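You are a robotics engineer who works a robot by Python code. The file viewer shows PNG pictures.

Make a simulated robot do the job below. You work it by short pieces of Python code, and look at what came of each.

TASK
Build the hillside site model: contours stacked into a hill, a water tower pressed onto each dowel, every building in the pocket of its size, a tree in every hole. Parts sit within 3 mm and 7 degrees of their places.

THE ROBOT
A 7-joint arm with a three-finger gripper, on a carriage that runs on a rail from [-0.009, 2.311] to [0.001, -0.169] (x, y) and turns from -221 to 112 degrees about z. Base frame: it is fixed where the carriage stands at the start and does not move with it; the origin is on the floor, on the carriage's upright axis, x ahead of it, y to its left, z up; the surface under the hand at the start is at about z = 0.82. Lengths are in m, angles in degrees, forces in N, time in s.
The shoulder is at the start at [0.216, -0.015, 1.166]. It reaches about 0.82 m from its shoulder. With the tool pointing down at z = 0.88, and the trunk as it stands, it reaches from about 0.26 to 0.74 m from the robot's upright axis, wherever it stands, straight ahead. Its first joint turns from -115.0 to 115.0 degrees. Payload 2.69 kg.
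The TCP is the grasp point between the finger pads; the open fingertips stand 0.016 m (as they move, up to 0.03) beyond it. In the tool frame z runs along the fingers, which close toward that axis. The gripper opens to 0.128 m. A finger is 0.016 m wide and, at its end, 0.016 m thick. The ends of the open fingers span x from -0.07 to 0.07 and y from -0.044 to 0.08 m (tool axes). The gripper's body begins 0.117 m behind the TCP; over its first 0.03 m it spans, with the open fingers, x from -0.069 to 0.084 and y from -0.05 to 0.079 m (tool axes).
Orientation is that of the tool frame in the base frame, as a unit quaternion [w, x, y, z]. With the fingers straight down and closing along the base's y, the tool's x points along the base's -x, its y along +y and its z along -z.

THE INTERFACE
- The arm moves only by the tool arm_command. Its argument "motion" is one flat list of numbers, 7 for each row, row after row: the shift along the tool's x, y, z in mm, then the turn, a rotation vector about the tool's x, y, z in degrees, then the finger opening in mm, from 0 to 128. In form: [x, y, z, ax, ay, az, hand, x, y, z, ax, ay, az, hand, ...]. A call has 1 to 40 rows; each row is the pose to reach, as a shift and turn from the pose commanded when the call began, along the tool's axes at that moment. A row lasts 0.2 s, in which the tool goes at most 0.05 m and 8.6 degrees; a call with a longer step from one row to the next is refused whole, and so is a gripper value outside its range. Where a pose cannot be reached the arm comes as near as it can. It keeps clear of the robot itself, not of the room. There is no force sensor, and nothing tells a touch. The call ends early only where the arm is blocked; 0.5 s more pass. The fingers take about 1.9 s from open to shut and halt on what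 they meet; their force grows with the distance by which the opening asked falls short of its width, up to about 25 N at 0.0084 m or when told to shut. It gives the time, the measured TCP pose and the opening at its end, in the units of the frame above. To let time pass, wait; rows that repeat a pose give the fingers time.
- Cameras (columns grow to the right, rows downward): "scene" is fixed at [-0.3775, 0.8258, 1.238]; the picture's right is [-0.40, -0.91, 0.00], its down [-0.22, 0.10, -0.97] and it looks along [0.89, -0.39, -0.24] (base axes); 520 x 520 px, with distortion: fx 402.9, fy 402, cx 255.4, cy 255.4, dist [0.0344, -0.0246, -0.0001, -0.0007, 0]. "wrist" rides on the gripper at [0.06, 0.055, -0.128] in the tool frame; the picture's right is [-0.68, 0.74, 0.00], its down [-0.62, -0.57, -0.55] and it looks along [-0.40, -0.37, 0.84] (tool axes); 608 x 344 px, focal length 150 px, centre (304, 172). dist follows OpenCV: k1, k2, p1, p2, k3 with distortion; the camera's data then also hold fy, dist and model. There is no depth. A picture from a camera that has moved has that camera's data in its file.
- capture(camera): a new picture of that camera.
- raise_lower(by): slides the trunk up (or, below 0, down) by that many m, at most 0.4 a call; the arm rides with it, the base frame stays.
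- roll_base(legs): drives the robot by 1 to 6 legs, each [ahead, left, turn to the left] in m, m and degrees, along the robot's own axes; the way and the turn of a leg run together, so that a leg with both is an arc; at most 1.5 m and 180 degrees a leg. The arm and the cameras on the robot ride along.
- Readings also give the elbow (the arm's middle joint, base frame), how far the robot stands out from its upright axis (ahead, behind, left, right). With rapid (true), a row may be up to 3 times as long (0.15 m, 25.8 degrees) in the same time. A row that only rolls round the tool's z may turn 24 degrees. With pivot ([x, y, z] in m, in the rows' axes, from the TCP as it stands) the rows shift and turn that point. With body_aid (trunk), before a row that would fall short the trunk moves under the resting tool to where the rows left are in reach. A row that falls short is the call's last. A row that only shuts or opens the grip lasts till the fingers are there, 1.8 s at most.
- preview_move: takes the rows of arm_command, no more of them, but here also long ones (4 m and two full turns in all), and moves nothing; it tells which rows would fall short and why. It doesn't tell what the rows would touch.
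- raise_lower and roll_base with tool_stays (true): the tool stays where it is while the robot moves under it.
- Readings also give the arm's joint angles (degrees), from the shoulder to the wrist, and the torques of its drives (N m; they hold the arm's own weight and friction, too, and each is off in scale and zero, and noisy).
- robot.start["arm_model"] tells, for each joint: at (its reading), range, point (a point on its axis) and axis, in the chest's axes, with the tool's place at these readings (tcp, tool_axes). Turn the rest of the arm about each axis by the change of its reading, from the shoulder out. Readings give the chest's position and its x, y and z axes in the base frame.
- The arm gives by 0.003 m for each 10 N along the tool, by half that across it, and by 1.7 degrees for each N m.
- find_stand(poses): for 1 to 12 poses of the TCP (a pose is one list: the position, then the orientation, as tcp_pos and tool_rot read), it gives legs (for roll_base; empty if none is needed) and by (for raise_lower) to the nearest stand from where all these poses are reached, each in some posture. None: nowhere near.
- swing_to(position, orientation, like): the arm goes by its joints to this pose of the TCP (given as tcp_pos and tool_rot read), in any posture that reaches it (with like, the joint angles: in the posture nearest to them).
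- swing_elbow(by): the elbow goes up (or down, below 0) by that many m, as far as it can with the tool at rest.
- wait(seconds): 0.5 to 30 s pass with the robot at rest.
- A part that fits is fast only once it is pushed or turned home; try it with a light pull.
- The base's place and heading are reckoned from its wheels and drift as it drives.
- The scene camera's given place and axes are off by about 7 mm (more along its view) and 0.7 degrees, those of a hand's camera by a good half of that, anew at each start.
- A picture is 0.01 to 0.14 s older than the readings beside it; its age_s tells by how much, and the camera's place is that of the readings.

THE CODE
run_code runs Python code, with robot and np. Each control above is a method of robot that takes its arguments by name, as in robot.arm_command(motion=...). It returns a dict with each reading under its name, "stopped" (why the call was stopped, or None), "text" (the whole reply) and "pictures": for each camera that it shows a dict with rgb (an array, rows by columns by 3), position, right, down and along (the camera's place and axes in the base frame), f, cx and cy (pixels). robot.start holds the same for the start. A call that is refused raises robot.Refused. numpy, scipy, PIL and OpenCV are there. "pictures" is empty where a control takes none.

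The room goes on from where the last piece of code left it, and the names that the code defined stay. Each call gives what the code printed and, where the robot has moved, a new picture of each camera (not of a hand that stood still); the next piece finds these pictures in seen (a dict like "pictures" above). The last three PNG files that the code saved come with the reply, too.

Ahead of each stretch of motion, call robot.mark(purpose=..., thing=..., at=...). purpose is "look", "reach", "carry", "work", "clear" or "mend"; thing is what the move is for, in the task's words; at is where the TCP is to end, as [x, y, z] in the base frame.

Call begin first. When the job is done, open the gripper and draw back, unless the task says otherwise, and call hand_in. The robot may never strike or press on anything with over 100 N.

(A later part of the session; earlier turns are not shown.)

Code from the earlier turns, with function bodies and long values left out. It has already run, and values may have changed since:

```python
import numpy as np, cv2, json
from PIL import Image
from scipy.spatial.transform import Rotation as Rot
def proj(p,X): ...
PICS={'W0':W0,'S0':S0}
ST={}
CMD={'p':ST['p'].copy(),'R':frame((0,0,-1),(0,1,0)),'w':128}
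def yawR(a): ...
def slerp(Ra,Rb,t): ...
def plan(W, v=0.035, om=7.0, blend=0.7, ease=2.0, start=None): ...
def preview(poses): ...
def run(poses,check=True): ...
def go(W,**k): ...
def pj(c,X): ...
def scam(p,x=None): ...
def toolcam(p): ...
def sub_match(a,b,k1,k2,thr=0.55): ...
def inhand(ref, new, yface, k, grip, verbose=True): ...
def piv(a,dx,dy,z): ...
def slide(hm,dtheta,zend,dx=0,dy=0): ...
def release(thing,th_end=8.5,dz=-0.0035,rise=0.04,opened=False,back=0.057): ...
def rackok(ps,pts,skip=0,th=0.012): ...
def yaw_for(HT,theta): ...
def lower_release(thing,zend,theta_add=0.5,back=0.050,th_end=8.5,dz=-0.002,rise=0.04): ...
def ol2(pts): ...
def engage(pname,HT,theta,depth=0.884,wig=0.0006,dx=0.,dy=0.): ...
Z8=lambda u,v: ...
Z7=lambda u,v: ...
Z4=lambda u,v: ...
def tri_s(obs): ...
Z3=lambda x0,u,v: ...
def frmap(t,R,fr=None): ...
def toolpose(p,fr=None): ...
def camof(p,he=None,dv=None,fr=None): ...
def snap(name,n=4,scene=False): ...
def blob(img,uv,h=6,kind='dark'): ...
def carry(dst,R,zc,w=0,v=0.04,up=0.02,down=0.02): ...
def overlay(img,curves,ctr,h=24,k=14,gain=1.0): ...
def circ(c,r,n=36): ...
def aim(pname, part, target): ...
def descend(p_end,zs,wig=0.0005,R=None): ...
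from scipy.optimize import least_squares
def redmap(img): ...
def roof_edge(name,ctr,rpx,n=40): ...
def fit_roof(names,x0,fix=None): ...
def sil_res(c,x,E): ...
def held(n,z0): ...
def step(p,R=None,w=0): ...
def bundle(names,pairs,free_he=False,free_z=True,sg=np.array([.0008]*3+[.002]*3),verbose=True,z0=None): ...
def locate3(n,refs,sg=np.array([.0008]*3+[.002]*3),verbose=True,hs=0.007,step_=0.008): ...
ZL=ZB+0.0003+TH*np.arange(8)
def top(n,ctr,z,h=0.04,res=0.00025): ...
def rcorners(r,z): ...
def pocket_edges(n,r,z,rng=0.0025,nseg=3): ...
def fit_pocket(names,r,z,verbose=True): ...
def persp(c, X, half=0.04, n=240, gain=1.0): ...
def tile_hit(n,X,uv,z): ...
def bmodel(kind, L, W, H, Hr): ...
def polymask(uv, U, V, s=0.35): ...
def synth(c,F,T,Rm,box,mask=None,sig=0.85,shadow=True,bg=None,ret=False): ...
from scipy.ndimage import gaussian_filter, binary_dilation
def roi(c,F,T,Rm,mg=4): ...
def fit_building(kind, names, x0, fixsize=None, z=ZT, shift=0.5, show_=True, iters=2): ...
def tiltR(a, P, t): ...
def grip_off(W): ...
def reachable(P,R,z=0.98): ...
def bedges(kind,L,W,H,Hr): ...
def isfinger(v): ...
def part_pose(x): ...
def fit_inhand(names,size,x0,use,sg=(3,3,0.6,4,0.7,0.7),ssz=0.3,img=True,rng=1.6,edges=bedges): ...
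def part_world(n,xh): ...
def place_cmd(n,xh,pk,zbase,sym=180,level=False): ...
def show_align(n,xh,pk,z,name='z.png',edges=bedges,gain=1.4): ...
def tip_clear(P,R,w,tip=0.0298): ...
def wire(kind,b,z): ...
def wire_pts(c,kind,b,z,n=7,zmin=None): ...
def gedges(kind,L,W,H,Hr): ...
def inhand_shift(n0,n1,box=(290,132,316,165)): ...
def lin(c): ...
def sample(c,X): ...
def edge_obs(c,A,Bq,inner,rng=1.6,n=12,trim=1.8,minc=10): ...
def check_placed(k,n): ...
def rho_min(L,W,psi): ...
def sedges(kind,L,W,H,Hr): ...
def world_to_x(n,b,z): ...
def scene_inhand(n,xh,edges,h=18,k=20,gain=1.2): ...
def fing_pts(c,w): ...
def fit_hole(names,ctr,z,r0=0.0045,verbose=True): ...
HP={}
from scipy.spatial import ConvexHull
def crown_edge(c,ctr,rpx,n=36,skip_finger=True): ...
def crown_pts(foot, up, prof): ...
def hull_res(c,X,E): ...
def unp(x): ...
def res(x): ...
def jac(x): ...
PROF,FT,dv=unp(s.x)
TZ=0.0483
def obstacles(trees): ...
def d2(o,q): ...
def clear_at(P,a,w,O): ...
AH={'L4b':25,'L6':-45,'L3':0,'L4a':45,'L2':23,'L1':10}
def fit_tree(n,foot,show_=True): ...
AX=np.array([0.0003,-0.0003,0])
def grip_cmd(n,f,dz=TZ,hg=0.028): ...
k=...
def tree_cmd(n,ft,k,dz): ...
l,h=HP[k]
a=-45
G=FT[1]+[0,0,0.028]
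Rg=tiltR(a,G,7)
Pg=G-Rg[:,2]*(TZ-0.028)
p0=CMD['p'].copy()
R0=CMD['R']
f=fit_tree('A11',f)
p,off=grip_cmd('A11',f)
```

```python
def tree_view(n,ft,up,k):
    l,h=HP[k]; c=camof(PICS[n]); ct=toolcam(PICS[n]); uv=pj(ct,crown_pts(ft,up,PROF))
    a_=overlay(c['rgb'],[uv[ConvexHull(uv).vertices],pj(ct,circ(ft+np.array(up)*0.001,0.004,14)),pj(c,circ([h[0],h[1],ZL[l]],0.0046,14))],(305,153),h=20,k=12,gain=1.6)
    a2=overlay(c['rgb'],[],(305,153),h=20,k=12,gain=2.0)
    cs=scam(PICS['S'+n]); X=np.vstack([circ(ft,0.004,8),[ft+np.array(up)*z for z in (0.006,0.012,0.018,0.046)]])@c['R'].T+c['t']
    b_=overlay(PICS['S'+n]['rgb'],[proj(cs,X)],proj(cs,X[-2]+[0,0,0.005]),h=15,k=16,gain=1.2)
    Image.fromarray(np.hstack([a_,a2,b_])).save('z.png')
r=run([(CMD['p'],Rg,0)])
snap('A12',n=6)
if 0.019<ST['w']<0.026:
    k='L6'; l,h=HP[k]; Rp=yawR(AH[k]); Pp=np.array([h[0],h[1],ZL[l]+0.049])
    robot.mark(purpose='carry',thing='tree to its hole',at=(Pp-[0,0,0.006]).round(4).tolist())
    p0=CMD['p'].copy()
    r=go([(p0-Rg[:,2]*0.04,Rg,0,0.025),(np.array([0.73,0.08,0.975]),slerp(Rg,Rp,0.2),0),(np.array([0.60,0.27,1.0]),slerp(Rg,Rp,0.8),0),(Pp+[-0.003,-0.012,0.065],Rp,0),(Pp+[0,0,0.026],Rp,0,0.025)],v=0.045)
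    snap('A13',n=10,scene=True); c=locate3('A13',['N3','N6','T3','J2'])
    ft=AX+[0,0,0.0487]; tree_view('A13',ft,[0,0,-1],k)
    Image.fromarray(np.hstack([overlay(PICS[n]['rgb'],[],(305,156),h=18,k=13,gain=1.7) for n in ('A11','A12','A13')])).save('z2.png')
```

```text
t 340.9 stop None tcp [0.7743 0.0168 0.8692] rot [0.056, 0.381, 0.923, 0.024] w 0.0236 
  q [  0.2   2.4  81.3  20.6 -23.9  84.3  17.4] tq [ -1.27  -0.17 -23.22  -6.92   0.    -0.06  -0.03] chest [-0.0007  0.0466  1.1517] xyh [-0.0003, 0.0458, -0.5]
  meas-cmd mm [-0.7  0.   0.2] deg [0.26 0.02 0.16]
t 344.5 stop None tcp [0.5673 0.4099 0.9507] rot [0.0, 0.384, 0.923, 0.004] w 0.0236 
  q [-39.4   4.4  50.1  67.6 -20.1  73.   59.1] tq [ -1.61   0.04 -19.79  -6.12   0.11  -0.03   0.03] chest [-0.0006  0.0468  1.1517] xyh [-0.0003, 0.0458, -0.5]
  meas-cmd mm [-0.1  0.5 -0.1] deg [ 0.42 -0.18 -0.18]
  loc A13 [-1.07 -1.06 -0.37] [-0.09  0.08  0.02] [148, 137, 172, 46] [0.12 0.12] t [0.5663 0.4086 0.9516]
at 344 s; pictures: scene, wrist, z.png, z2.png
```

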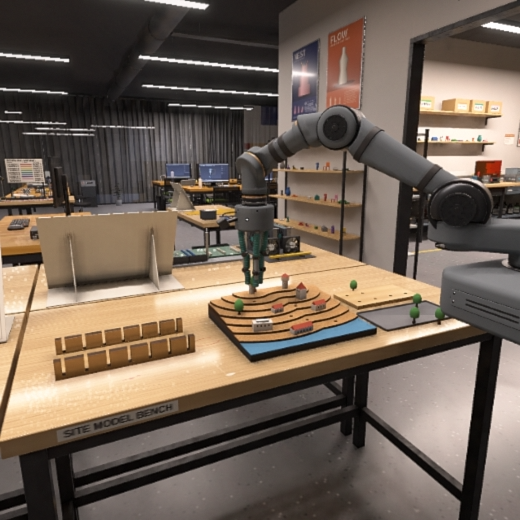

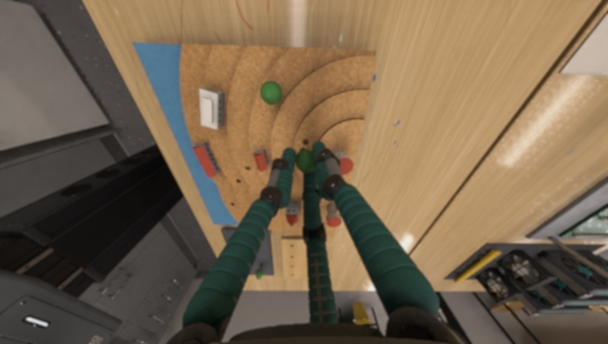

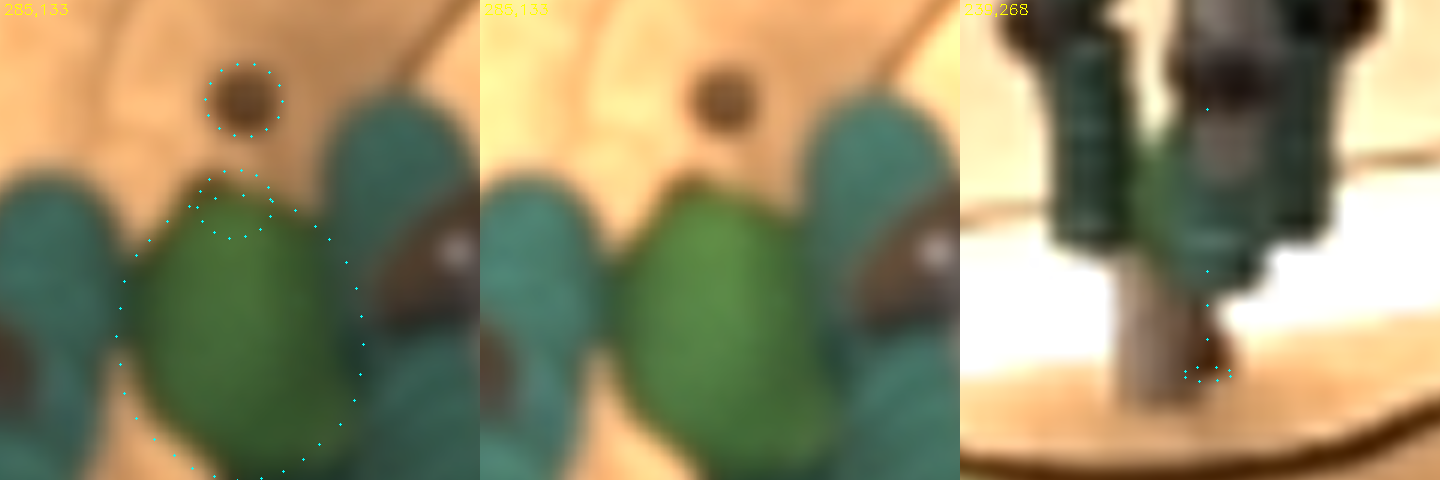

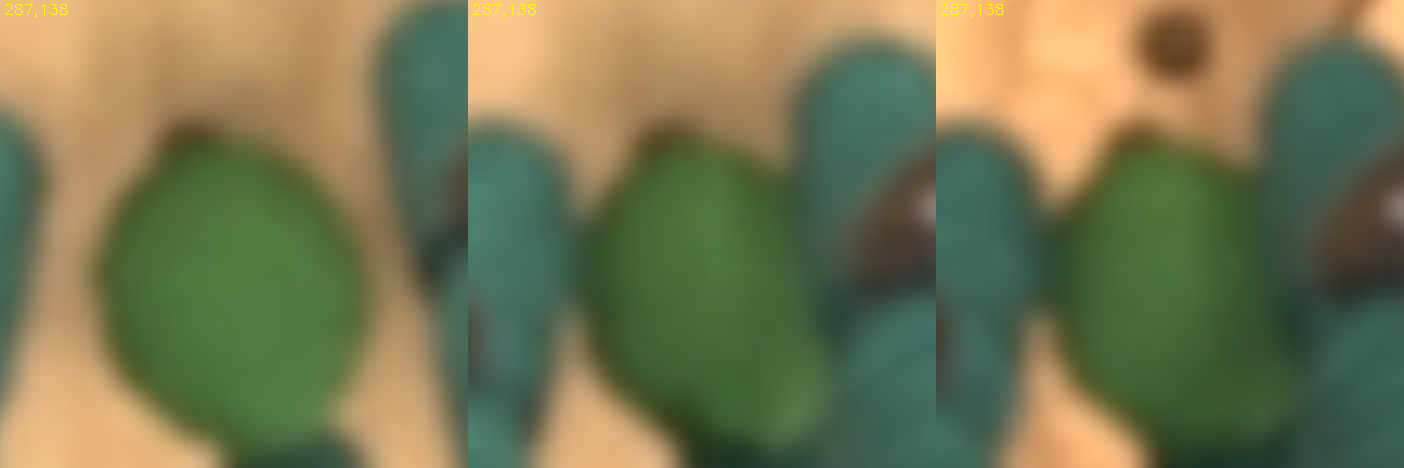

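```python
def fit_foot(n,zf,x0=(0,0),hg=0.028,rf=0.004,verbose=True,vmin=144):
    ct=toolcam(PICS[n]); piv=AX+[0,0,zf-hg]; u0=pj(ct,AX+[x0[0]*1e-3,x0[1]*1e-3,zf])[0]; S_=3
    x_0,x_1,y_0,y_1=int(u0[0])-7,int(u0[0])+9,max(int(u0[1])-6,vmin),int(u0[1])+5; m=4
    V,U=np.mgrid[0:(y_1-y_0+2*m)*S_,0:(x_1-x_0+2*m)*S_]; U=x_0-m+(U+0.5)/S_-0.5; V=y_0-m+(V+0.5)/S_-0.5
    Y=((ct['rgb'][y_0:y_1,x_0:x_1]/255.)**2.2).reshape(-1,3); I=ct['rgb'][y_0:y_1,x_0:x_1].astype(int); ok=~binary_dilation((I[...,1]>I[...,0])&(I[...,2]>0.75*I[...,1]),iterations=2).ravel()
    def hm(X):
        eq=ConvexHull(pj(ct,X)).equations; d=(U[...,None]*eq[:,0]+V[...,None]*eq[:,1]+eq[:,2]).max(-1); return np.clip(0.5-d*S_,0,1)
    def geo(x):
        ft=AX+[x[0]*1e-3,x[1]*1e-3,zf]; up=piv-ft; return ft,up/np.linalg.norm(up)
    def res(x,ret=False):
        ft,up=geo(x); pr=PROF.copy(); pr[2:]+=x[2]*1e-3; cr=hm(crown_pts(ft,up,pr)); fo=hm(np.vstack([circ(ft+up*0.001,rf,16),circ(ft+up*0.006,rf,16)]))*(1-cr); bg=1-cr-fo
        un=(U-U.mean())/8; vn=(V-V.mean())/8
        A=np.stack([gaussian_filter(b,0.8*S_).reshape(-1,S_,U.shape[1]//S_,S_).mean((1,3))[m:-m,m:-m].ravel() for b in (bg,bg*un,bg*vn,cr,cr*un,cr*vn,fo)],1)
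        w=ok/(Y.mean(1)+0.004)**0.55; pri=np.zeros((1,7)); pri[0,6]=8
        co=np.linalg.lstsq(np.vstack([A*w[:,None],pri]),np.vstack([Y*w[:,None],8*np.array([[0.018,0.008,0.003]])]),rcond=None)[0]
        return np.r_[((A@co-Y)*w[:,None]).ravel()/0.02,x[2]/0.3]
    def jac(x): r0=res(x); return np.stack([(res(x+e*0.05)-r0)/0.05 for e in np.eye(3)],1)
    s=least_squares(res,np.r_[x0,0.],jac,max_nfev=20); ft,up=geo(s.x)
    if verbose: print('  foot',n,np.round(s.x,2),'cost',round(s.cost,1),'tilt',round(np.degrees(np.arccos(-up[2])),1))
    return ft,up
fit_foot('A33',0.0505,vmin=146)
c11=camof(PICS['A11']); print(c11['R'].T@(f-c11['t'])-AX)
fit_foot('A12',0.0487,(2,-2)); ft,up=fit_foot('A13',0.0487,(2,-2),vmin=145); tree_view('A13',ft,up,k)
```

```text
foot A33 [-0.68 -0.52 -0.05] cost 2961.7 tilt 1.8
[ 0.003  -0.0024  0.0487]
  foot A12 [ 2.4  -1.49  0.55] cost 494.8 tilt 5.8
  foot A13 [ 1.36 -1.89  0.07] cost 2564.6 tilt 4.8
at 344 s; pictures: z.png
```

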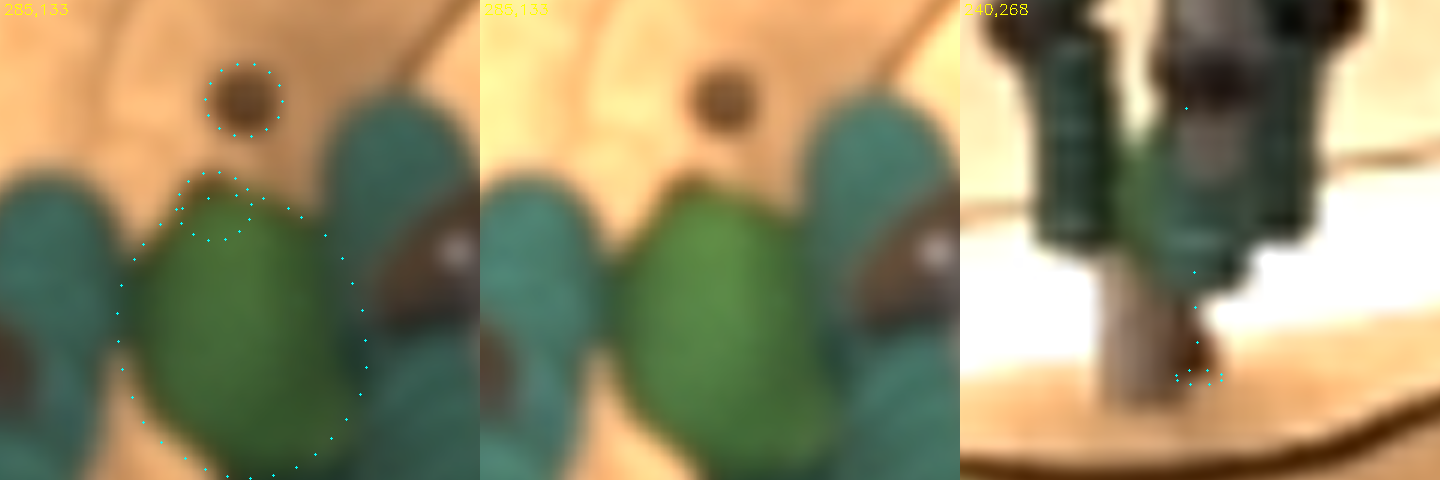

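```python
ft=AX+[0.00205,-0.00165,0.0487]; up=AX+[0,0,0.0207]-ft; up/=np.linalg.norm(up)
def tree_cmd2(n,ft,up,k,dz):
    l,h=HP[k]; c=camof(PICS[n]); u=c['R']@up; ax=np.cross(u,[0,0,1.]); D=Rot.from_rotvec(ax/np.linalg.norm(ax)*np.arcsin(np.linalg.norm(ax))).as_matrix()
    tgt=np.array([h[0],h[1],ZL[l]+dz]); return CMD['p']+tgt-(c['t']+D@c['R']@ft),D@CMD['R']
p,R=tree_cmd2('A13',ft,up,k,0.003); print(tip_clear(p-[0,0,0.009],R,23.5),tip_clear(p-[0,0,0.009],R,36))
r=go([(p,R,0)],v=0.015,om=4)
snap('A14',n=8,scene=True); c=locate3('A14',['A13','N6']); p=tree_cmd('A14',ft,k,0); tree_view('A14',ft,up,k)
```

```text
[np.float64(13.4), np.float64(7.1), np.float64(10.5)] [np.float64(13.7), np.float64(7.3), np.float64(9.9)]
t 345.7 stop None tcp [0.5674 0.4104 0.9284] rot [0.044, 0.383, 0.923, 0.014] w 0.0236 
  q [-42.2   6.   48.8  76.8 -20.2  59.1  67.6] tq [ -0.67  -0.17 -19.4   -6.66  -0.23   0.02  -0.06] chest [-0.0007  0.0466  1.1517] xyh [-0.0003, 0.0458, -0.5]
  meas-cmd mm [ 0.3 -0.1  1.6] deg [ 0.41 -0.02 -0.05]
  loc A14 [-0.59 -0.19 -0.12] [-0.02  0.09 -0.01] [208, 135] [0.08 0.09] t [0.5663 0.4102 0.9287]
  foot off [0.17 0.69 4.15]
at 346 s; pictures: scene, wrist, z.png
```

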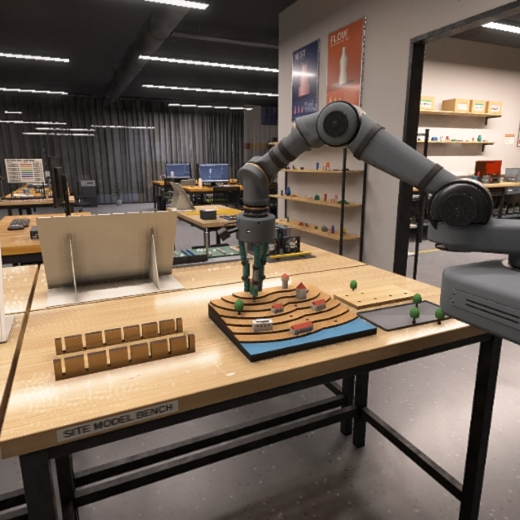

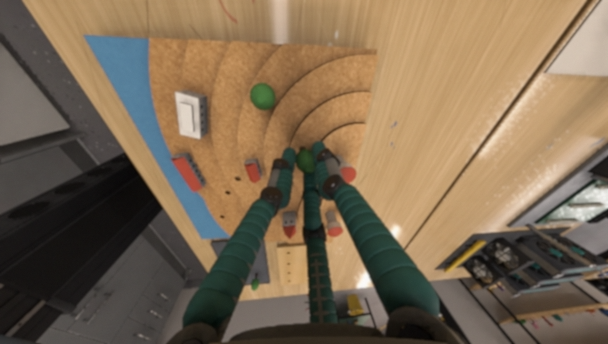

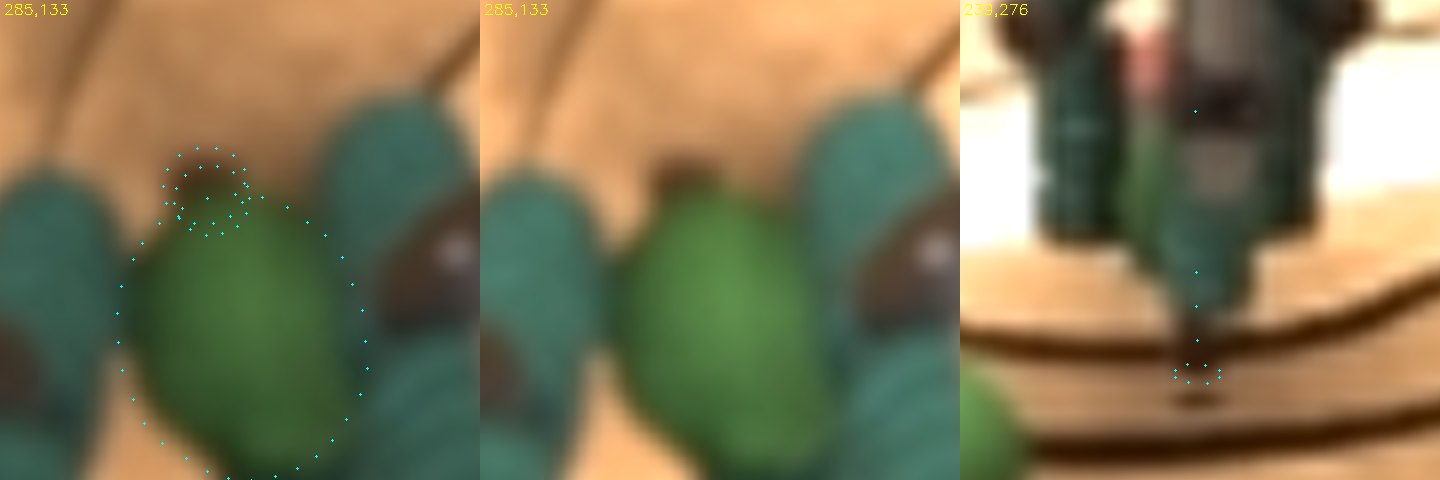

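```python
R=CMD['R']; p=p+[0,0.0001,0]
r=run([(p+[0,0,0.0025],R,0),(p+[0,0,0.001],R,0),(p-[0,0,0.0005],R,0),(p-[0,0,0.002],R,0),(p-[0,0,0.0038],R,0)])
snap('A15',n=6,scene=True); c=locate3('A15',['A13','A14']); p=tree_cmd('A15',ft,k,0)
Image.fromarray(np.hstack([overlay(PICS[n]['rgb'],[],(305,156),h=18,k=13,gain=1.7) for n in ('A13','A14','A15')])).save('z.png')
```

```text
t 347.0 stop None tcp [0.5665 0.4109 0.9216] rot [0.042, 0.384, 0.922, 0.014] w 0.0236 
  q [-42.3   6.1  49.6  77.2 -19.8  57.7  68.1] tq [ -1.4   -0.07 -19.49  -6.19  -0.16  -0.03  -0.1 ] chest [-0.0006  0.0467  1.1517] xyh [-0.0003, 0.0458, -0.5]
  meas-cmd mm [-0.4  1.   2.7] deg [ 0.5   0.19 -0.2 ]
  loc A15 [-0.64 -0.67 -0.39] [-0.06 -0.01  0.03] [201, 215] [0.06 0.07] t [0.5664 0.4098 0.9206]
  foot off [ 0.3   0.25 -3.99]
at 347 s; pictures: scene, wrist, z.png
```

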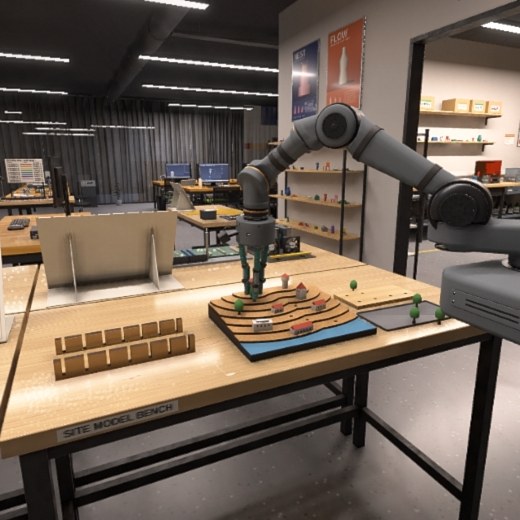

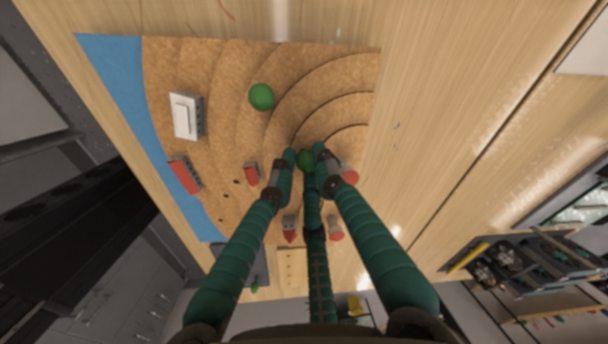

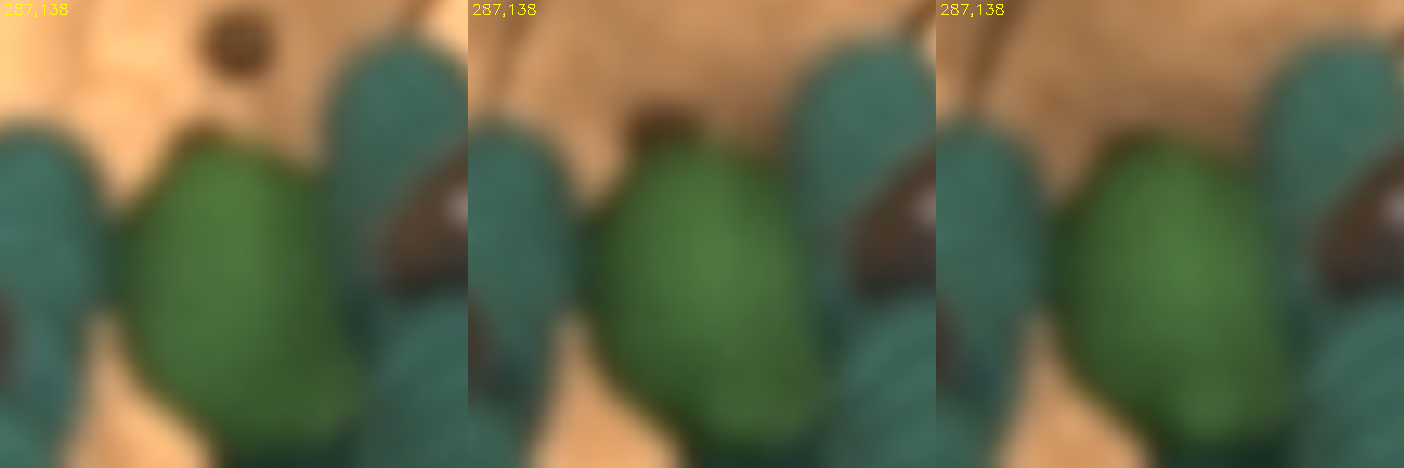

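```python
def seat_and_release(tag,k,ft,p):
    R=CMD['R']; run([(p-[0,0,0.0055],R,0),(p-[0,0,0.007],R,0)])
    snap(tag+'6',n=4); locate3(tag+'6',[tag+'5',tag+'4']); tree_cmd(tag+'6',ft,k,0)
    l,h=HP[k]; c=camof(PICS[tag+'6']); dep=(c['t']+c['R']@ft)[2]-ZL[l]
    if dep>-0.004: print('not deep enough'); return
    robot.mark(purpose='clear',thing='tree in its hole',at=(CMD['p']+[0,0,0.05]).round(4).tolist())
    run([(CMD['p'],R,36)])
    snap(tag+'7',n=6,scene=True); locate3(tag+'7',[tag+'5',tag+'6']); return fit_tree(tag+'7',[h[0],h[1],ZL[l-1]])
seat_and_release('A1',k,ft,p)
```

```text
t 347.7 stop None tcp [0.567  0.4104 0.9184] rot [0.044, 0.383, 0.923, 0.013] w 0.0236 
  q [-42.3   6.2  49.9  77.3 -19.7  57.2  68.3] tq [ -1.48   0.21 -18.8   -5.33  -0.18  -0.17   0.01] chest [-0.0009  0.0465  1.1517] xyh [-0.0003, 0.0458, -0.5]
  meas-cmd mm [0.4 0.8 2.6] deg [ 0.3   0.03 -0.06]
  loc A16 [-0.57 -0.32  0.  ] [-0.02  0.    0.07] [223, 215] [0.07 0.06] t [0.5665 0.4096 0.9183]
  foot off [ 0.38  0.1  -6.24]
t 348.3 stop None tcp [0.566  0.4091 0.9177] rot [0.044, 0.383, 0.923, 0.013] w 0.0352 
  q [-42.3   6.2  49.9  77.4 -19.6  57.   68.4] tq [ -1.6   -0.14 -19.66  -6.19  -0.23  -0.05  -0.06] chest [-0.0006  0.0467  1.1516] xyh [-0.0003, 0.0458, -0.5]
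  meas-cmd mm [-0.6 -0.5  1.9] deg [ 0.3   0.03 -0.06]
  loc A17 [ 0.16  0.51 -0.51] [ 0.08  0.04 -0.01] [197, 194] [0.05 0.06] t [0.5666 0.4096 0.9171]
  tree at [0.5676 0.4098 0.8698] moved [0.1 0.4] 44 res -0.01 0.15
at 348 s; pictures: scene, wrist, z.png
```

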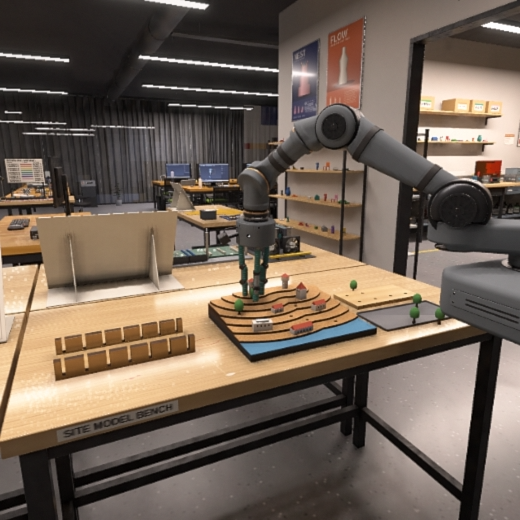

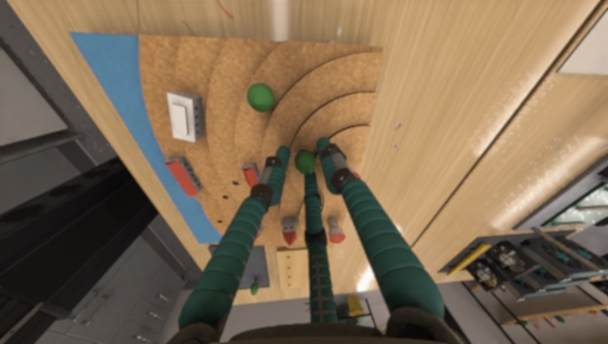

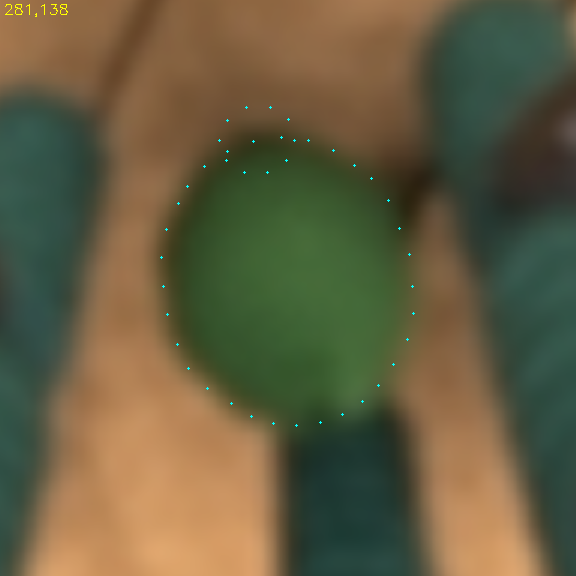

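```python
def reach_tree(tag,i,a,via,thing):
    Rg=yawR(a); Pg=FT[i]+[0,0,TZ]
    robot.mark(purpose='reach',thing=thing,at=Pg.round(4).tolist())
    p0=CMD['p'].copy(); R0=CMD['R']; W=[(p0+[0,0,0.052],R0,36,0.025)]
    for j,v in enumerate(via): W.append((np.array(v),slerp(R0,Rg,(j+1)/(len(via)+0.6)),42))
    d=np.array(via[-1])-Pg; d[2]=0; d*=0.014/np.linalg.norm(d)
    W+=[(Pg+d+[0,0,0.062],Rg,44),(Pg+[0,0,0.037],Rg,44,0.025)]
    if go(W,v=0.045,om=7.5) is None: return
    snap(tag+'0',n=6,scene=True); f=fit_tree(tag+'0',FT[i]); p,off=grip_cmd(tag+'0',f)
    if np.linalg.norm(off[:2])>0.005: print('check'); return f
    go([(p,Rg,34)],v=0.02)
    snap(tag+'1',n=6); f=fit_tree(tag+'1',f); p,off=grip_cmd(tag+'1',f); return f
f=reach_tree('A2',2,-10,[(0.575,0.35,0.99),(0.615,0.18,0.98)],'tree beside the board')
```

```text
t 351.8 stop None tcp [0.6432 0.0234 0.9036] rot [-0.003, 0.087, 0.996, 0.0] w 0.0437 
  q [ -5.1   9.4  47.8  85.7 -14.4  54.5  -9.4] tq [ -1.68  -0.15 -18.82  -5.39  -0.16  -0.01   0.02] chest [-0.0006  0.0465  1.1517] xyh [-0.0003, 0.0458, -0.5]
  meas-cmd mm [ 0.4  0.5 -1.7] deg [0.03 0.34 0.02]
  tree at [0.6424 0.0221 0.82  ] moved [-0.5 -0.8] 48 res -0.02 0.12
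  off [ -0.1  -0.7 -35.6]
t 353.0 stop None tcp [0.6442 0.0232 0.8708] rot [-0.003, 0.087, 0.996, 0.0] w 0.0339 
  q [ -5.4   9.8  52.3  85.9 -12.8  48.9  -7.8] tq [ -1.81  -0.19 -18.66  -4.96   0.09   0.02   0.02] chest [-0.0007  0.0467  1.1517] xyh [-0.0003, 0.0458, -0.5]
  meas-cmd mm [1.5 0.9 1.1] deg [0.03 0.34 0.02]
  tree at [0.6423 0.0234 0.82  ] moved [-0.1  1.2] 44 res 0.02 0.19
  off [-0.9  0.  -1.5]
at 353 s; pictures: scene, wrist, z.png
```

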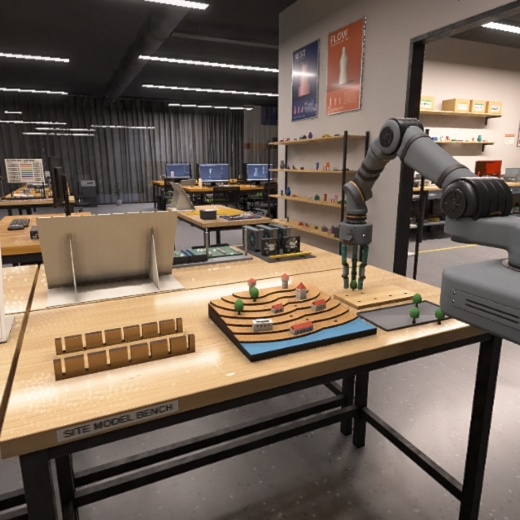

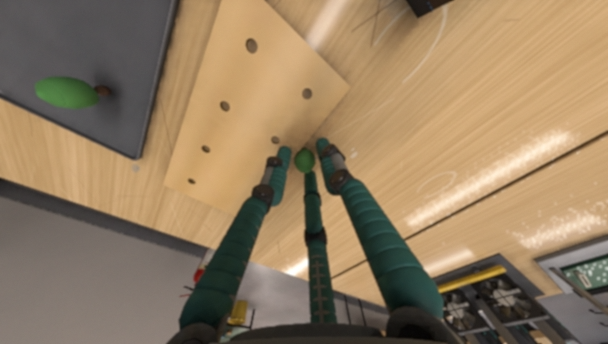

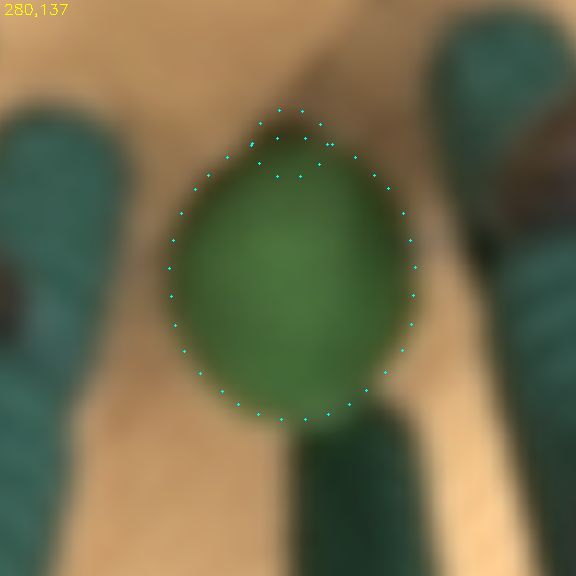

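```python
def carry_tree(tag,f,k,via,refs):
    p,off=grip_cmd(tag+'1',f); R0=CMD['R']; p=CMD['p']+np.r_[off[:2]*0.8,0] if np.linalg.norm(off[:2])>0.0006 else CMD['p']
    run(([(p,R0,32)] if p is not CMD['p'] else [])+[(p,R0,0)])
    snap(tag+'2',n=6); zf=(camof(PICS[tag+'1'])['t'][2]+camof(PICS[tag+'2'])['t'][2])/2-f[2]; print('zf',zf)
    if not 0.019<ST['w']<0.026: print('bad grip'); return
    l,h=HP[k]; Rp=yawR(AH[k]); Pp=np.array([h[0],h[1],ZL[l]+zf])
    robot.mark(purpose='carry',thing='tree to its hole',at=(Pp-[0,0,0.006]).round(4).tolist())
    p0=CMD['p'].copy(); W=[(p0+[0,0,0.045],R0,0,0.025)]
    for j,v in enumerate(via): W.append((np.array(v),slerp(R0,Rp,(j+1)/(len(via)+0.6)),0))
    d=np.array(via[-1])-Pp; d[2]=0; d*=0.012/np.linalg.norm(d)
    W+=[(Pp+d+[0,0,0.062],Rp,0),(Pp+[0,0,0.024],Rp,0,0.025)]
    if go(W,v=0.045,om=7.5) is None: return
    snap(tag+'3',n=10,scene=True); locate3(tag+'3',refs)
    ft,up=fit_foot(tag+'3',zf,(0.1,0.1),vmin=146); tree_view(tag+'3',ft,up,k); return ft,up
k='L3'; ft,up=carry_tree('A2',f,k,[(0.60,0.07,0.965),(0.495,0.25,0.985)],['N6','Q2','H2b','J2'])
```

```text
off [-0.9  0.  -1.5]
t 353.9 stop None tcp [0.6419 0.0235 0.8698] rot [-0.003, 0.087, 0.996, 0.0] w 0.0229 
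  q [ -5.5   9.9  52.1  86.3 -12.7  48.6  -7.7] tq [ -1.31  -0.46 -18.93  -5.29  -0.04   0.18  -0.06] chest [-0.0006  0.0466  1.1517] xyh [-0.0003, 0.0458, -0.5]
  meas-cmd mm [-0.1  1.2  0.1] deg [0.03 0.34 0.02]
zf 0.049985247618446915
t 357.1 stop None tcp [0.4698 0.3512 0.934 ] rot [-0.001, 0.0, 1.0, 0.004] w 0.0229 
  q [-39.6   4.   32.4 109.6 -10.9  44.1  23.3] tq [ -1.71  -0.21 -14.89  -4.5    0.02   0.01   0.03] chest [-0.0007  0.0466  1.1515] xyh [-0.0003, 0.0458, -0.5]
  meas-cmd mm [-0.5 -0.1  2.2] deg [0.46 0.11 0.  ]
  loc A23 [ 0.74 -0.26 -0.47] [-0.09  0.03 -0.02] [136, 97, 122, 61] [0.12 0.11] t [0.4708 0.3507 0.9336]
  foot A23 [-0.25 -0.42  0.16] cost 2587.0 tilt 1.0
at 357 s; pictures: scene, wrist, z.png
```

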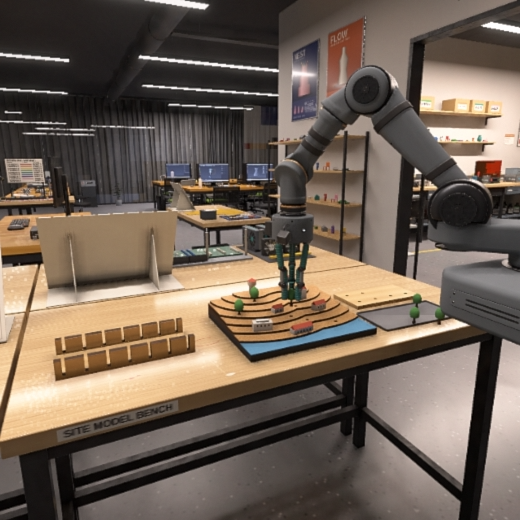

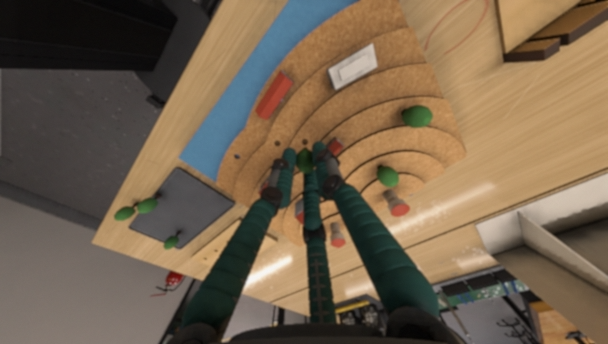

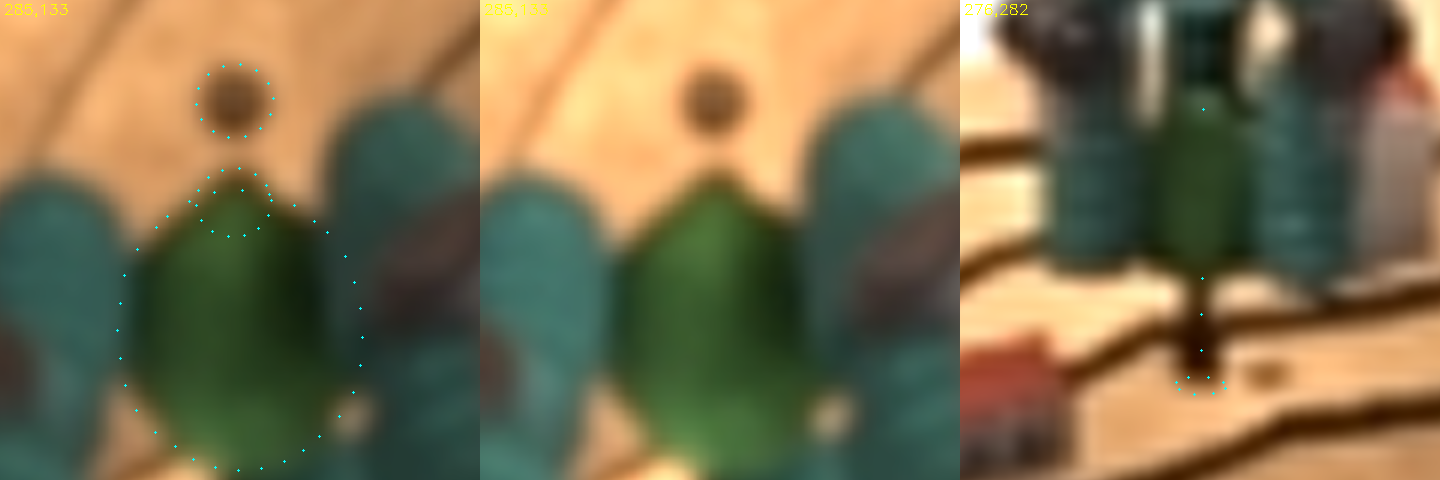

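```python
def insert_tree(tag,k,ft):
    go([(tree_cmd(tag+'3',ft,k,0.0028),CMD['R'],0)],v=0.018)
    snap(tag+'4',n=6); locate3(tag+'4',[tag+'3']); p=tree_cmd(tag+'4',ft,k,0); R=CMD['R']
    run([(p+[0,0,0.002],R,0),(p+[0,0,0.0007],R,0),(p-[0,0,0.0006],R,0),(p-[0,0,0.002],R,0),(p-[0,0,0.0038],R,0)])
    snap(tag+'5',n=6,scene=True); locate3(tag+'5',[tag+'3',tag+'4']); p=tree_cmd(tag+'5',ft,k,0)
    Image.fromarray(np.hstack([overlay(PICS[tag+n]['rgb'],[],(305,156),h=18,k=13,gain=1.8) for n in '345'])).save('z2.png'); return p
ft=AX+[0.0001,0,0.0498]; p=insert_tree('A2',k,ft)
```

```text
foot off [-0.04 -0.6  25.99]
t 358.1 stop None tcp [0.4698 0.3513 0.9107] rot [-0.001, 0.0, 1.0, 0.004] w 0.0229 
  q [-39.9   4.2  35.6 110.8  -9.4  38.8  24.6] tq [ -1.55  -0.15 -15.7   -4.5    0.     0.04  -0.02] chest [-0.0007  0.0466  1.1515] xyh [-0.0003, 0.0458, -0.5]
  meas-cmd mm [-0.6 -0.6  2.1] deg [0.46 0.11 0.  ]
  loc A24 [ 0.01  0.02 -1.35] [-0.07  0.1  -0.02] [229] [0.09 0.08] t [0.4697 0.3512 0.9097]
  foot off [-1.12 -0.13  2.06]
t 359.4 stop None tcp [0.4717 0.3511 0.9031] rot [-0.002, 0.0, 1.0, 0.002] w 0.0229 
  q [-39.8   4.2  36.9 110.1  -9.2  38.4  24.6] tq [ -0.56  -0.49 -16.04  -6.31  -0.08  -0.37  -0.05] chest [-0.001   0.0465  1.1515] xyh [-0.0003, 0.0458, -0.5]
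  meas-cmd mm [ 0.2 -0.9  0.4] deg [0.23 0.23 0.  ]
  loc A25 [-0.59  0.26  0.24] [ 0.01 -0.01 -0.01] [224, 242] [0.07 0.07] t [0.4709 0.3515 0.9038]
  foot off [-0.07  0.11 -3.8 ]
at 359 s; pictures: scene, wrist, z2.png
```

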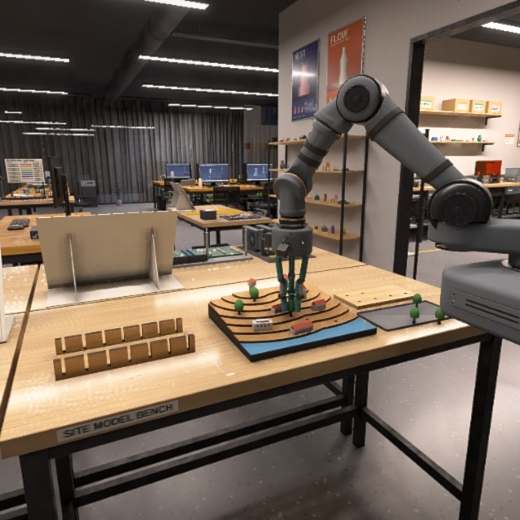

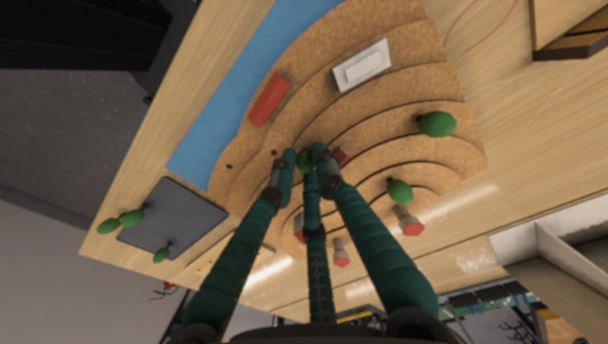

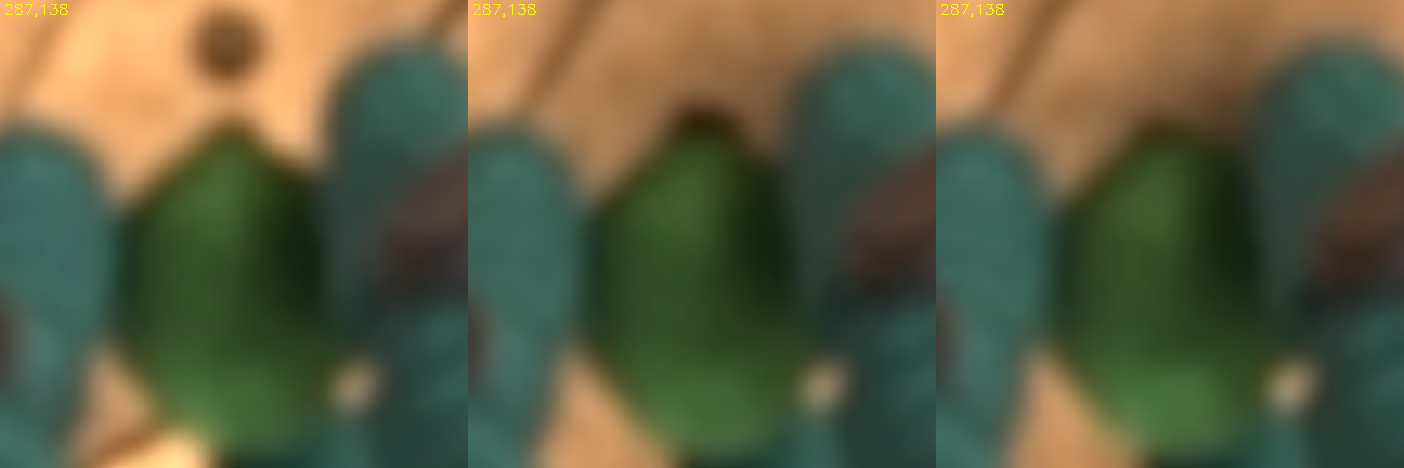

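```python
seat_and_release('A2',k,ft,p-[0.0003,0.0004,0])
```

```text
t 360.1 stop None tcp [0.4722 0.352  0.9012] rot [-0.001, 0.0, 1.0, 0.003] w 0.0229 
  q [-39.8   4.3  37.1 110.7  -8.9  37.2  25. ] tq [ -1.27   0.06 -14.75  -4.62  -0.13  -0.06  -0.03] chest [-0.0009  0.0465  1.1516] xyh [-0.0003, 0.0459, -0.5]
  meas-cmd mm [1.  0.5 1.7] deg [0.34 0.11 0.  ]
  loc A26 [-0.12 -0.02 -0.57] [ 0.05 -0.01 -0.01] [242, 237] [0.06 0.07] t [0.4707 0.3514 0.9011]
  foot off [-0.11  0.09 -6.46]
t 360.6 stop None tcp [0.4709 0.3509 0.9005] rot [-0.001, 0.0, 1.0, 0.003] w 0.0365 
  q [-39.9   4.3  37.2 110.8  -8.8  36.9  25. ] tq [ -1.39  -0.24 -15.73  -3.97   0.     0.02  -0.03] chest [-0.0007  0.0467  1.1515] xyh [-0.0003, 0.0458, -0.5]
  meas-cmd mm [-0.3 -0.6  1. ] deg [0.34 0.11 0.  ]
  loc A27 [ 0.85  0.53 -1.15] [-0.07  0.03 -0.04] [198, 200] [0.06 0.06] t [0.4709 0.3514 0.8996]
  tree at [0.4703 0.3519 0.8518] moved [-0.   0.6] 43 res -0.07 0.13
at 361 s; pictures: scene, wrist, z.png
```

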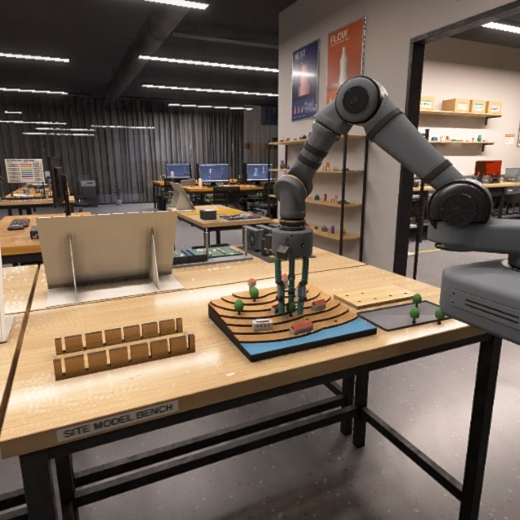

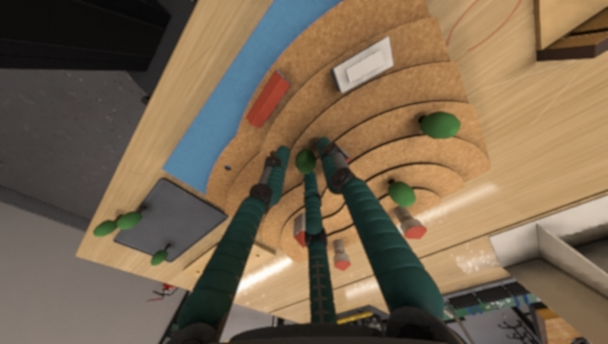

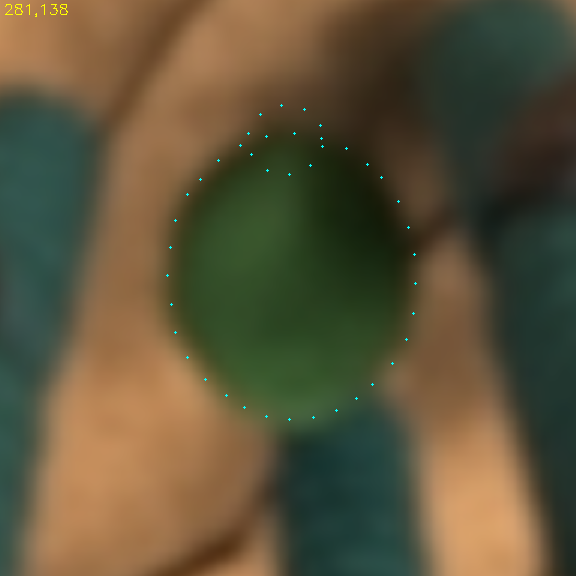

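```python
f=reach_tree('A4t',4,20,[(0.462,0.28,0.97),(0.448,0.08,0.955)],'tree on the tray')
```

```text
t 364.1 stop None tcp [ 0.4449 -0.0438  0.9071] rot [0.001, -0.173, 0.985, 0.003] w 0.0439 
  q [  7.8   8.5  22.5 142.   -3.1  17.8 -42.4] tq [ -1.98   0.07 -10.22  -2.57  -0.16   0.     0.  ] chest [-0.0008  0.0467  1.1515] xyh [-0.0003, 0.0458, -0.5]
  meas-cmd mm [ 2.6 -0.3 -2.2] deg [ 0.36 -0.05 -0.08]
  tree at [ 0.4416 -0.0452  0.824 ] moved [-0.7 -1.6] 48 res 0.19 0.19
  off [ -2.1  -1.1 -35.4]
t 365.7 stop None tcp [ 0.4408 -0.0441  0.8744] rot [-0.001, -0.172, 0.985, 0.004] w 0.034 
  q [  7.7   9.   30.4 143.1   1.1   7.8 -41.9] tq [ -0.97  -0.2  -12.07  -1.88  -0.07   0.02  -0.03] chest [-0.0007  0.0466  1.1515] xyh [-0.0003, 0.0458, -0.5]
  meas-cmd mm [0.6 0.5 0.5] deg [ 0.43  0.19 -0.19]
  tree at [ 0.4415 -0.0455  0.824 ] moved [-0.1 -0.3] 39 res 0.24 0.24
  off [ 1.  -0.8 -1.8]
at 366 s; pictures: scene, wrist, z.png
```

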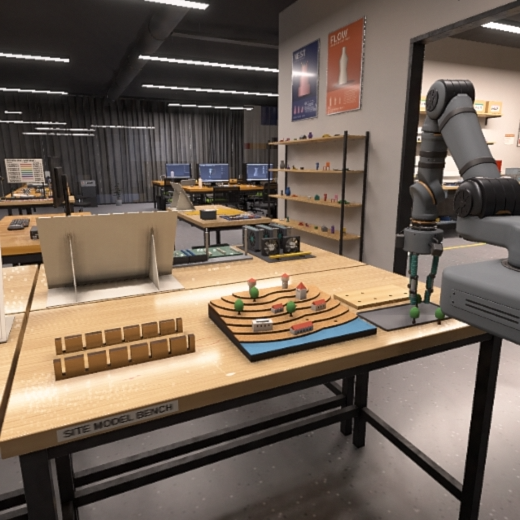

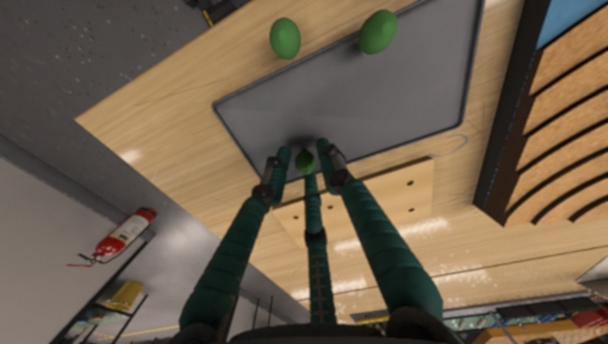

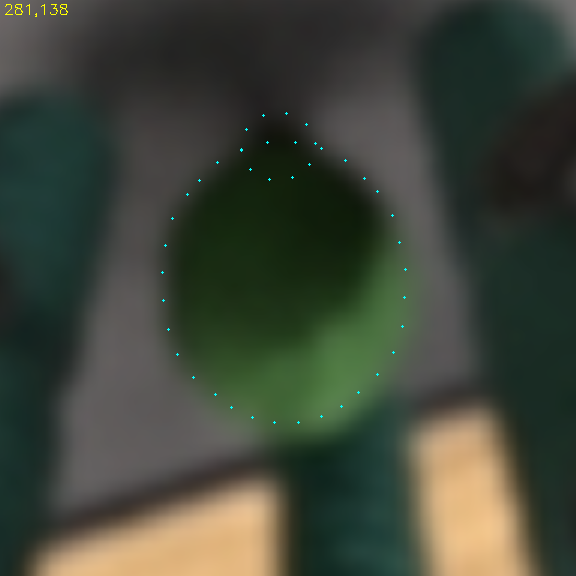

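```python
ims=[]
for n,ff in [('A4t1',f),('A31',np.array([0.4467,0.075,0.824])),('A21',np.array([0.6423,0.0234,0.82]))]:
    c=camof(PICS[n]); uv=pj(c,crown_pts(ff,[0,0,1],PROF)); ctr=(uv.min(0)+uv.max(0))/2; E=crown_edge(c,ctr,np.ptp(uv,axis=0).max()/2,n=48)
    s=least_squares(lambda x:hull_res(c,crown_pts(ff+np.r_[x[:2]*1e-3,0],[0,0,1],PROF),E)-x[2],np.zeros(3)+0.01,jac='3-point',loss='soft_l1',f_scale=0.4); f2=ff+np.r_[s.x[:2]*1e-3,0]
    print(n,s.x.round(2),np.round(c['R'].T@(f2-c['t'])-AX,4))
    ims.append(overlay(c['rgb'],[E],(305,160),h=20,k=12,gain=1.4))
    if n=='A4t1': fbest=f2
Image.fromarray(np.hstack(ims)).save('z.png')
```

```text
A4t1 [0.2  0.02 0.28] [-0.0009 -0.0014  0.0501]
A31 [ 0.13 -0.03  0.24] [-0.0003 -0.0003  0.0505]
A21 [ 0.01 -0.03  0.02] [ 0.0007 -0.0001  0.0498]
at 366 s; pictures: z.png
```

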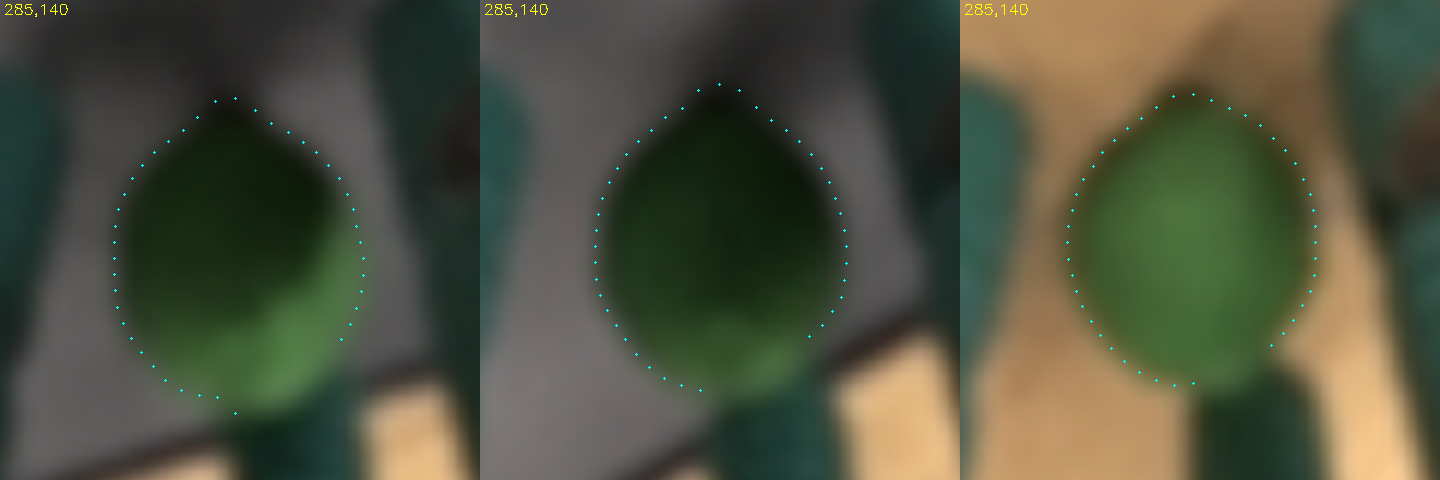

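```python
f=fbest+[0.0004,0,0]
k='L4a'; ft,up=carry_tree('A4t',f,k,[(0.45,0.03,0.965),(0.49,0.22,0.985)],['N6','Q2','H2b','J2'])
```

```text
off [ 1.6 -0.8 -1.8]
t 366.6 stop None tcp [ 0.4431 -0.0451  0.8744] rot [-0.001, -0.172, 0.985, 0.004] w 0.0237 
  q [  7.8   8.9  30.5 142.6   0.9   8.2 -41.9] tq [ -1.3    0.28 -11.51  -1.59  -0.03   0.07   0.02] chest [-0.0006  0.0466  1.1515] xyh [-0.0003, 0.0458, -0.5]
  meas-cmd mm [1.6 0.2 0.5] deg [ 0.43  0.19 -0.19]
zf 0.05027313919384613
t 369.7 stop None tcp [0.5192 0.3105 0.9412] rot [0.002, -0.382, 0.924, 0.001] w 0.0237 
  q [-25.2  -7.4  34.1 103.7 -12.6  48.9 -25.8] tq [ -1.32  -0.17 -16.01  -5.22   0.09  -0.02   0.02] chest [-0.0007  0.0467  1.1515] xyh [-0.0003, 0.0458, -0.5]
  meas-cmd mm [ 1.8 -0.3  3.1] deg [ 0.19 -0.17 -0.08]
  loc A4t3 [ 0.7  -0.08  0.11] [-0.05  0.01 -0.07] [160, 118, 203, 81] [0.09 0.1 ] t [0.5186 0.3101 0.9408]
  foot A4t3 [-0.52 -0.58  0.33] cost 2196.1 tilt 1.6
at 370 s; pictures: scene, wrist, z.png
```

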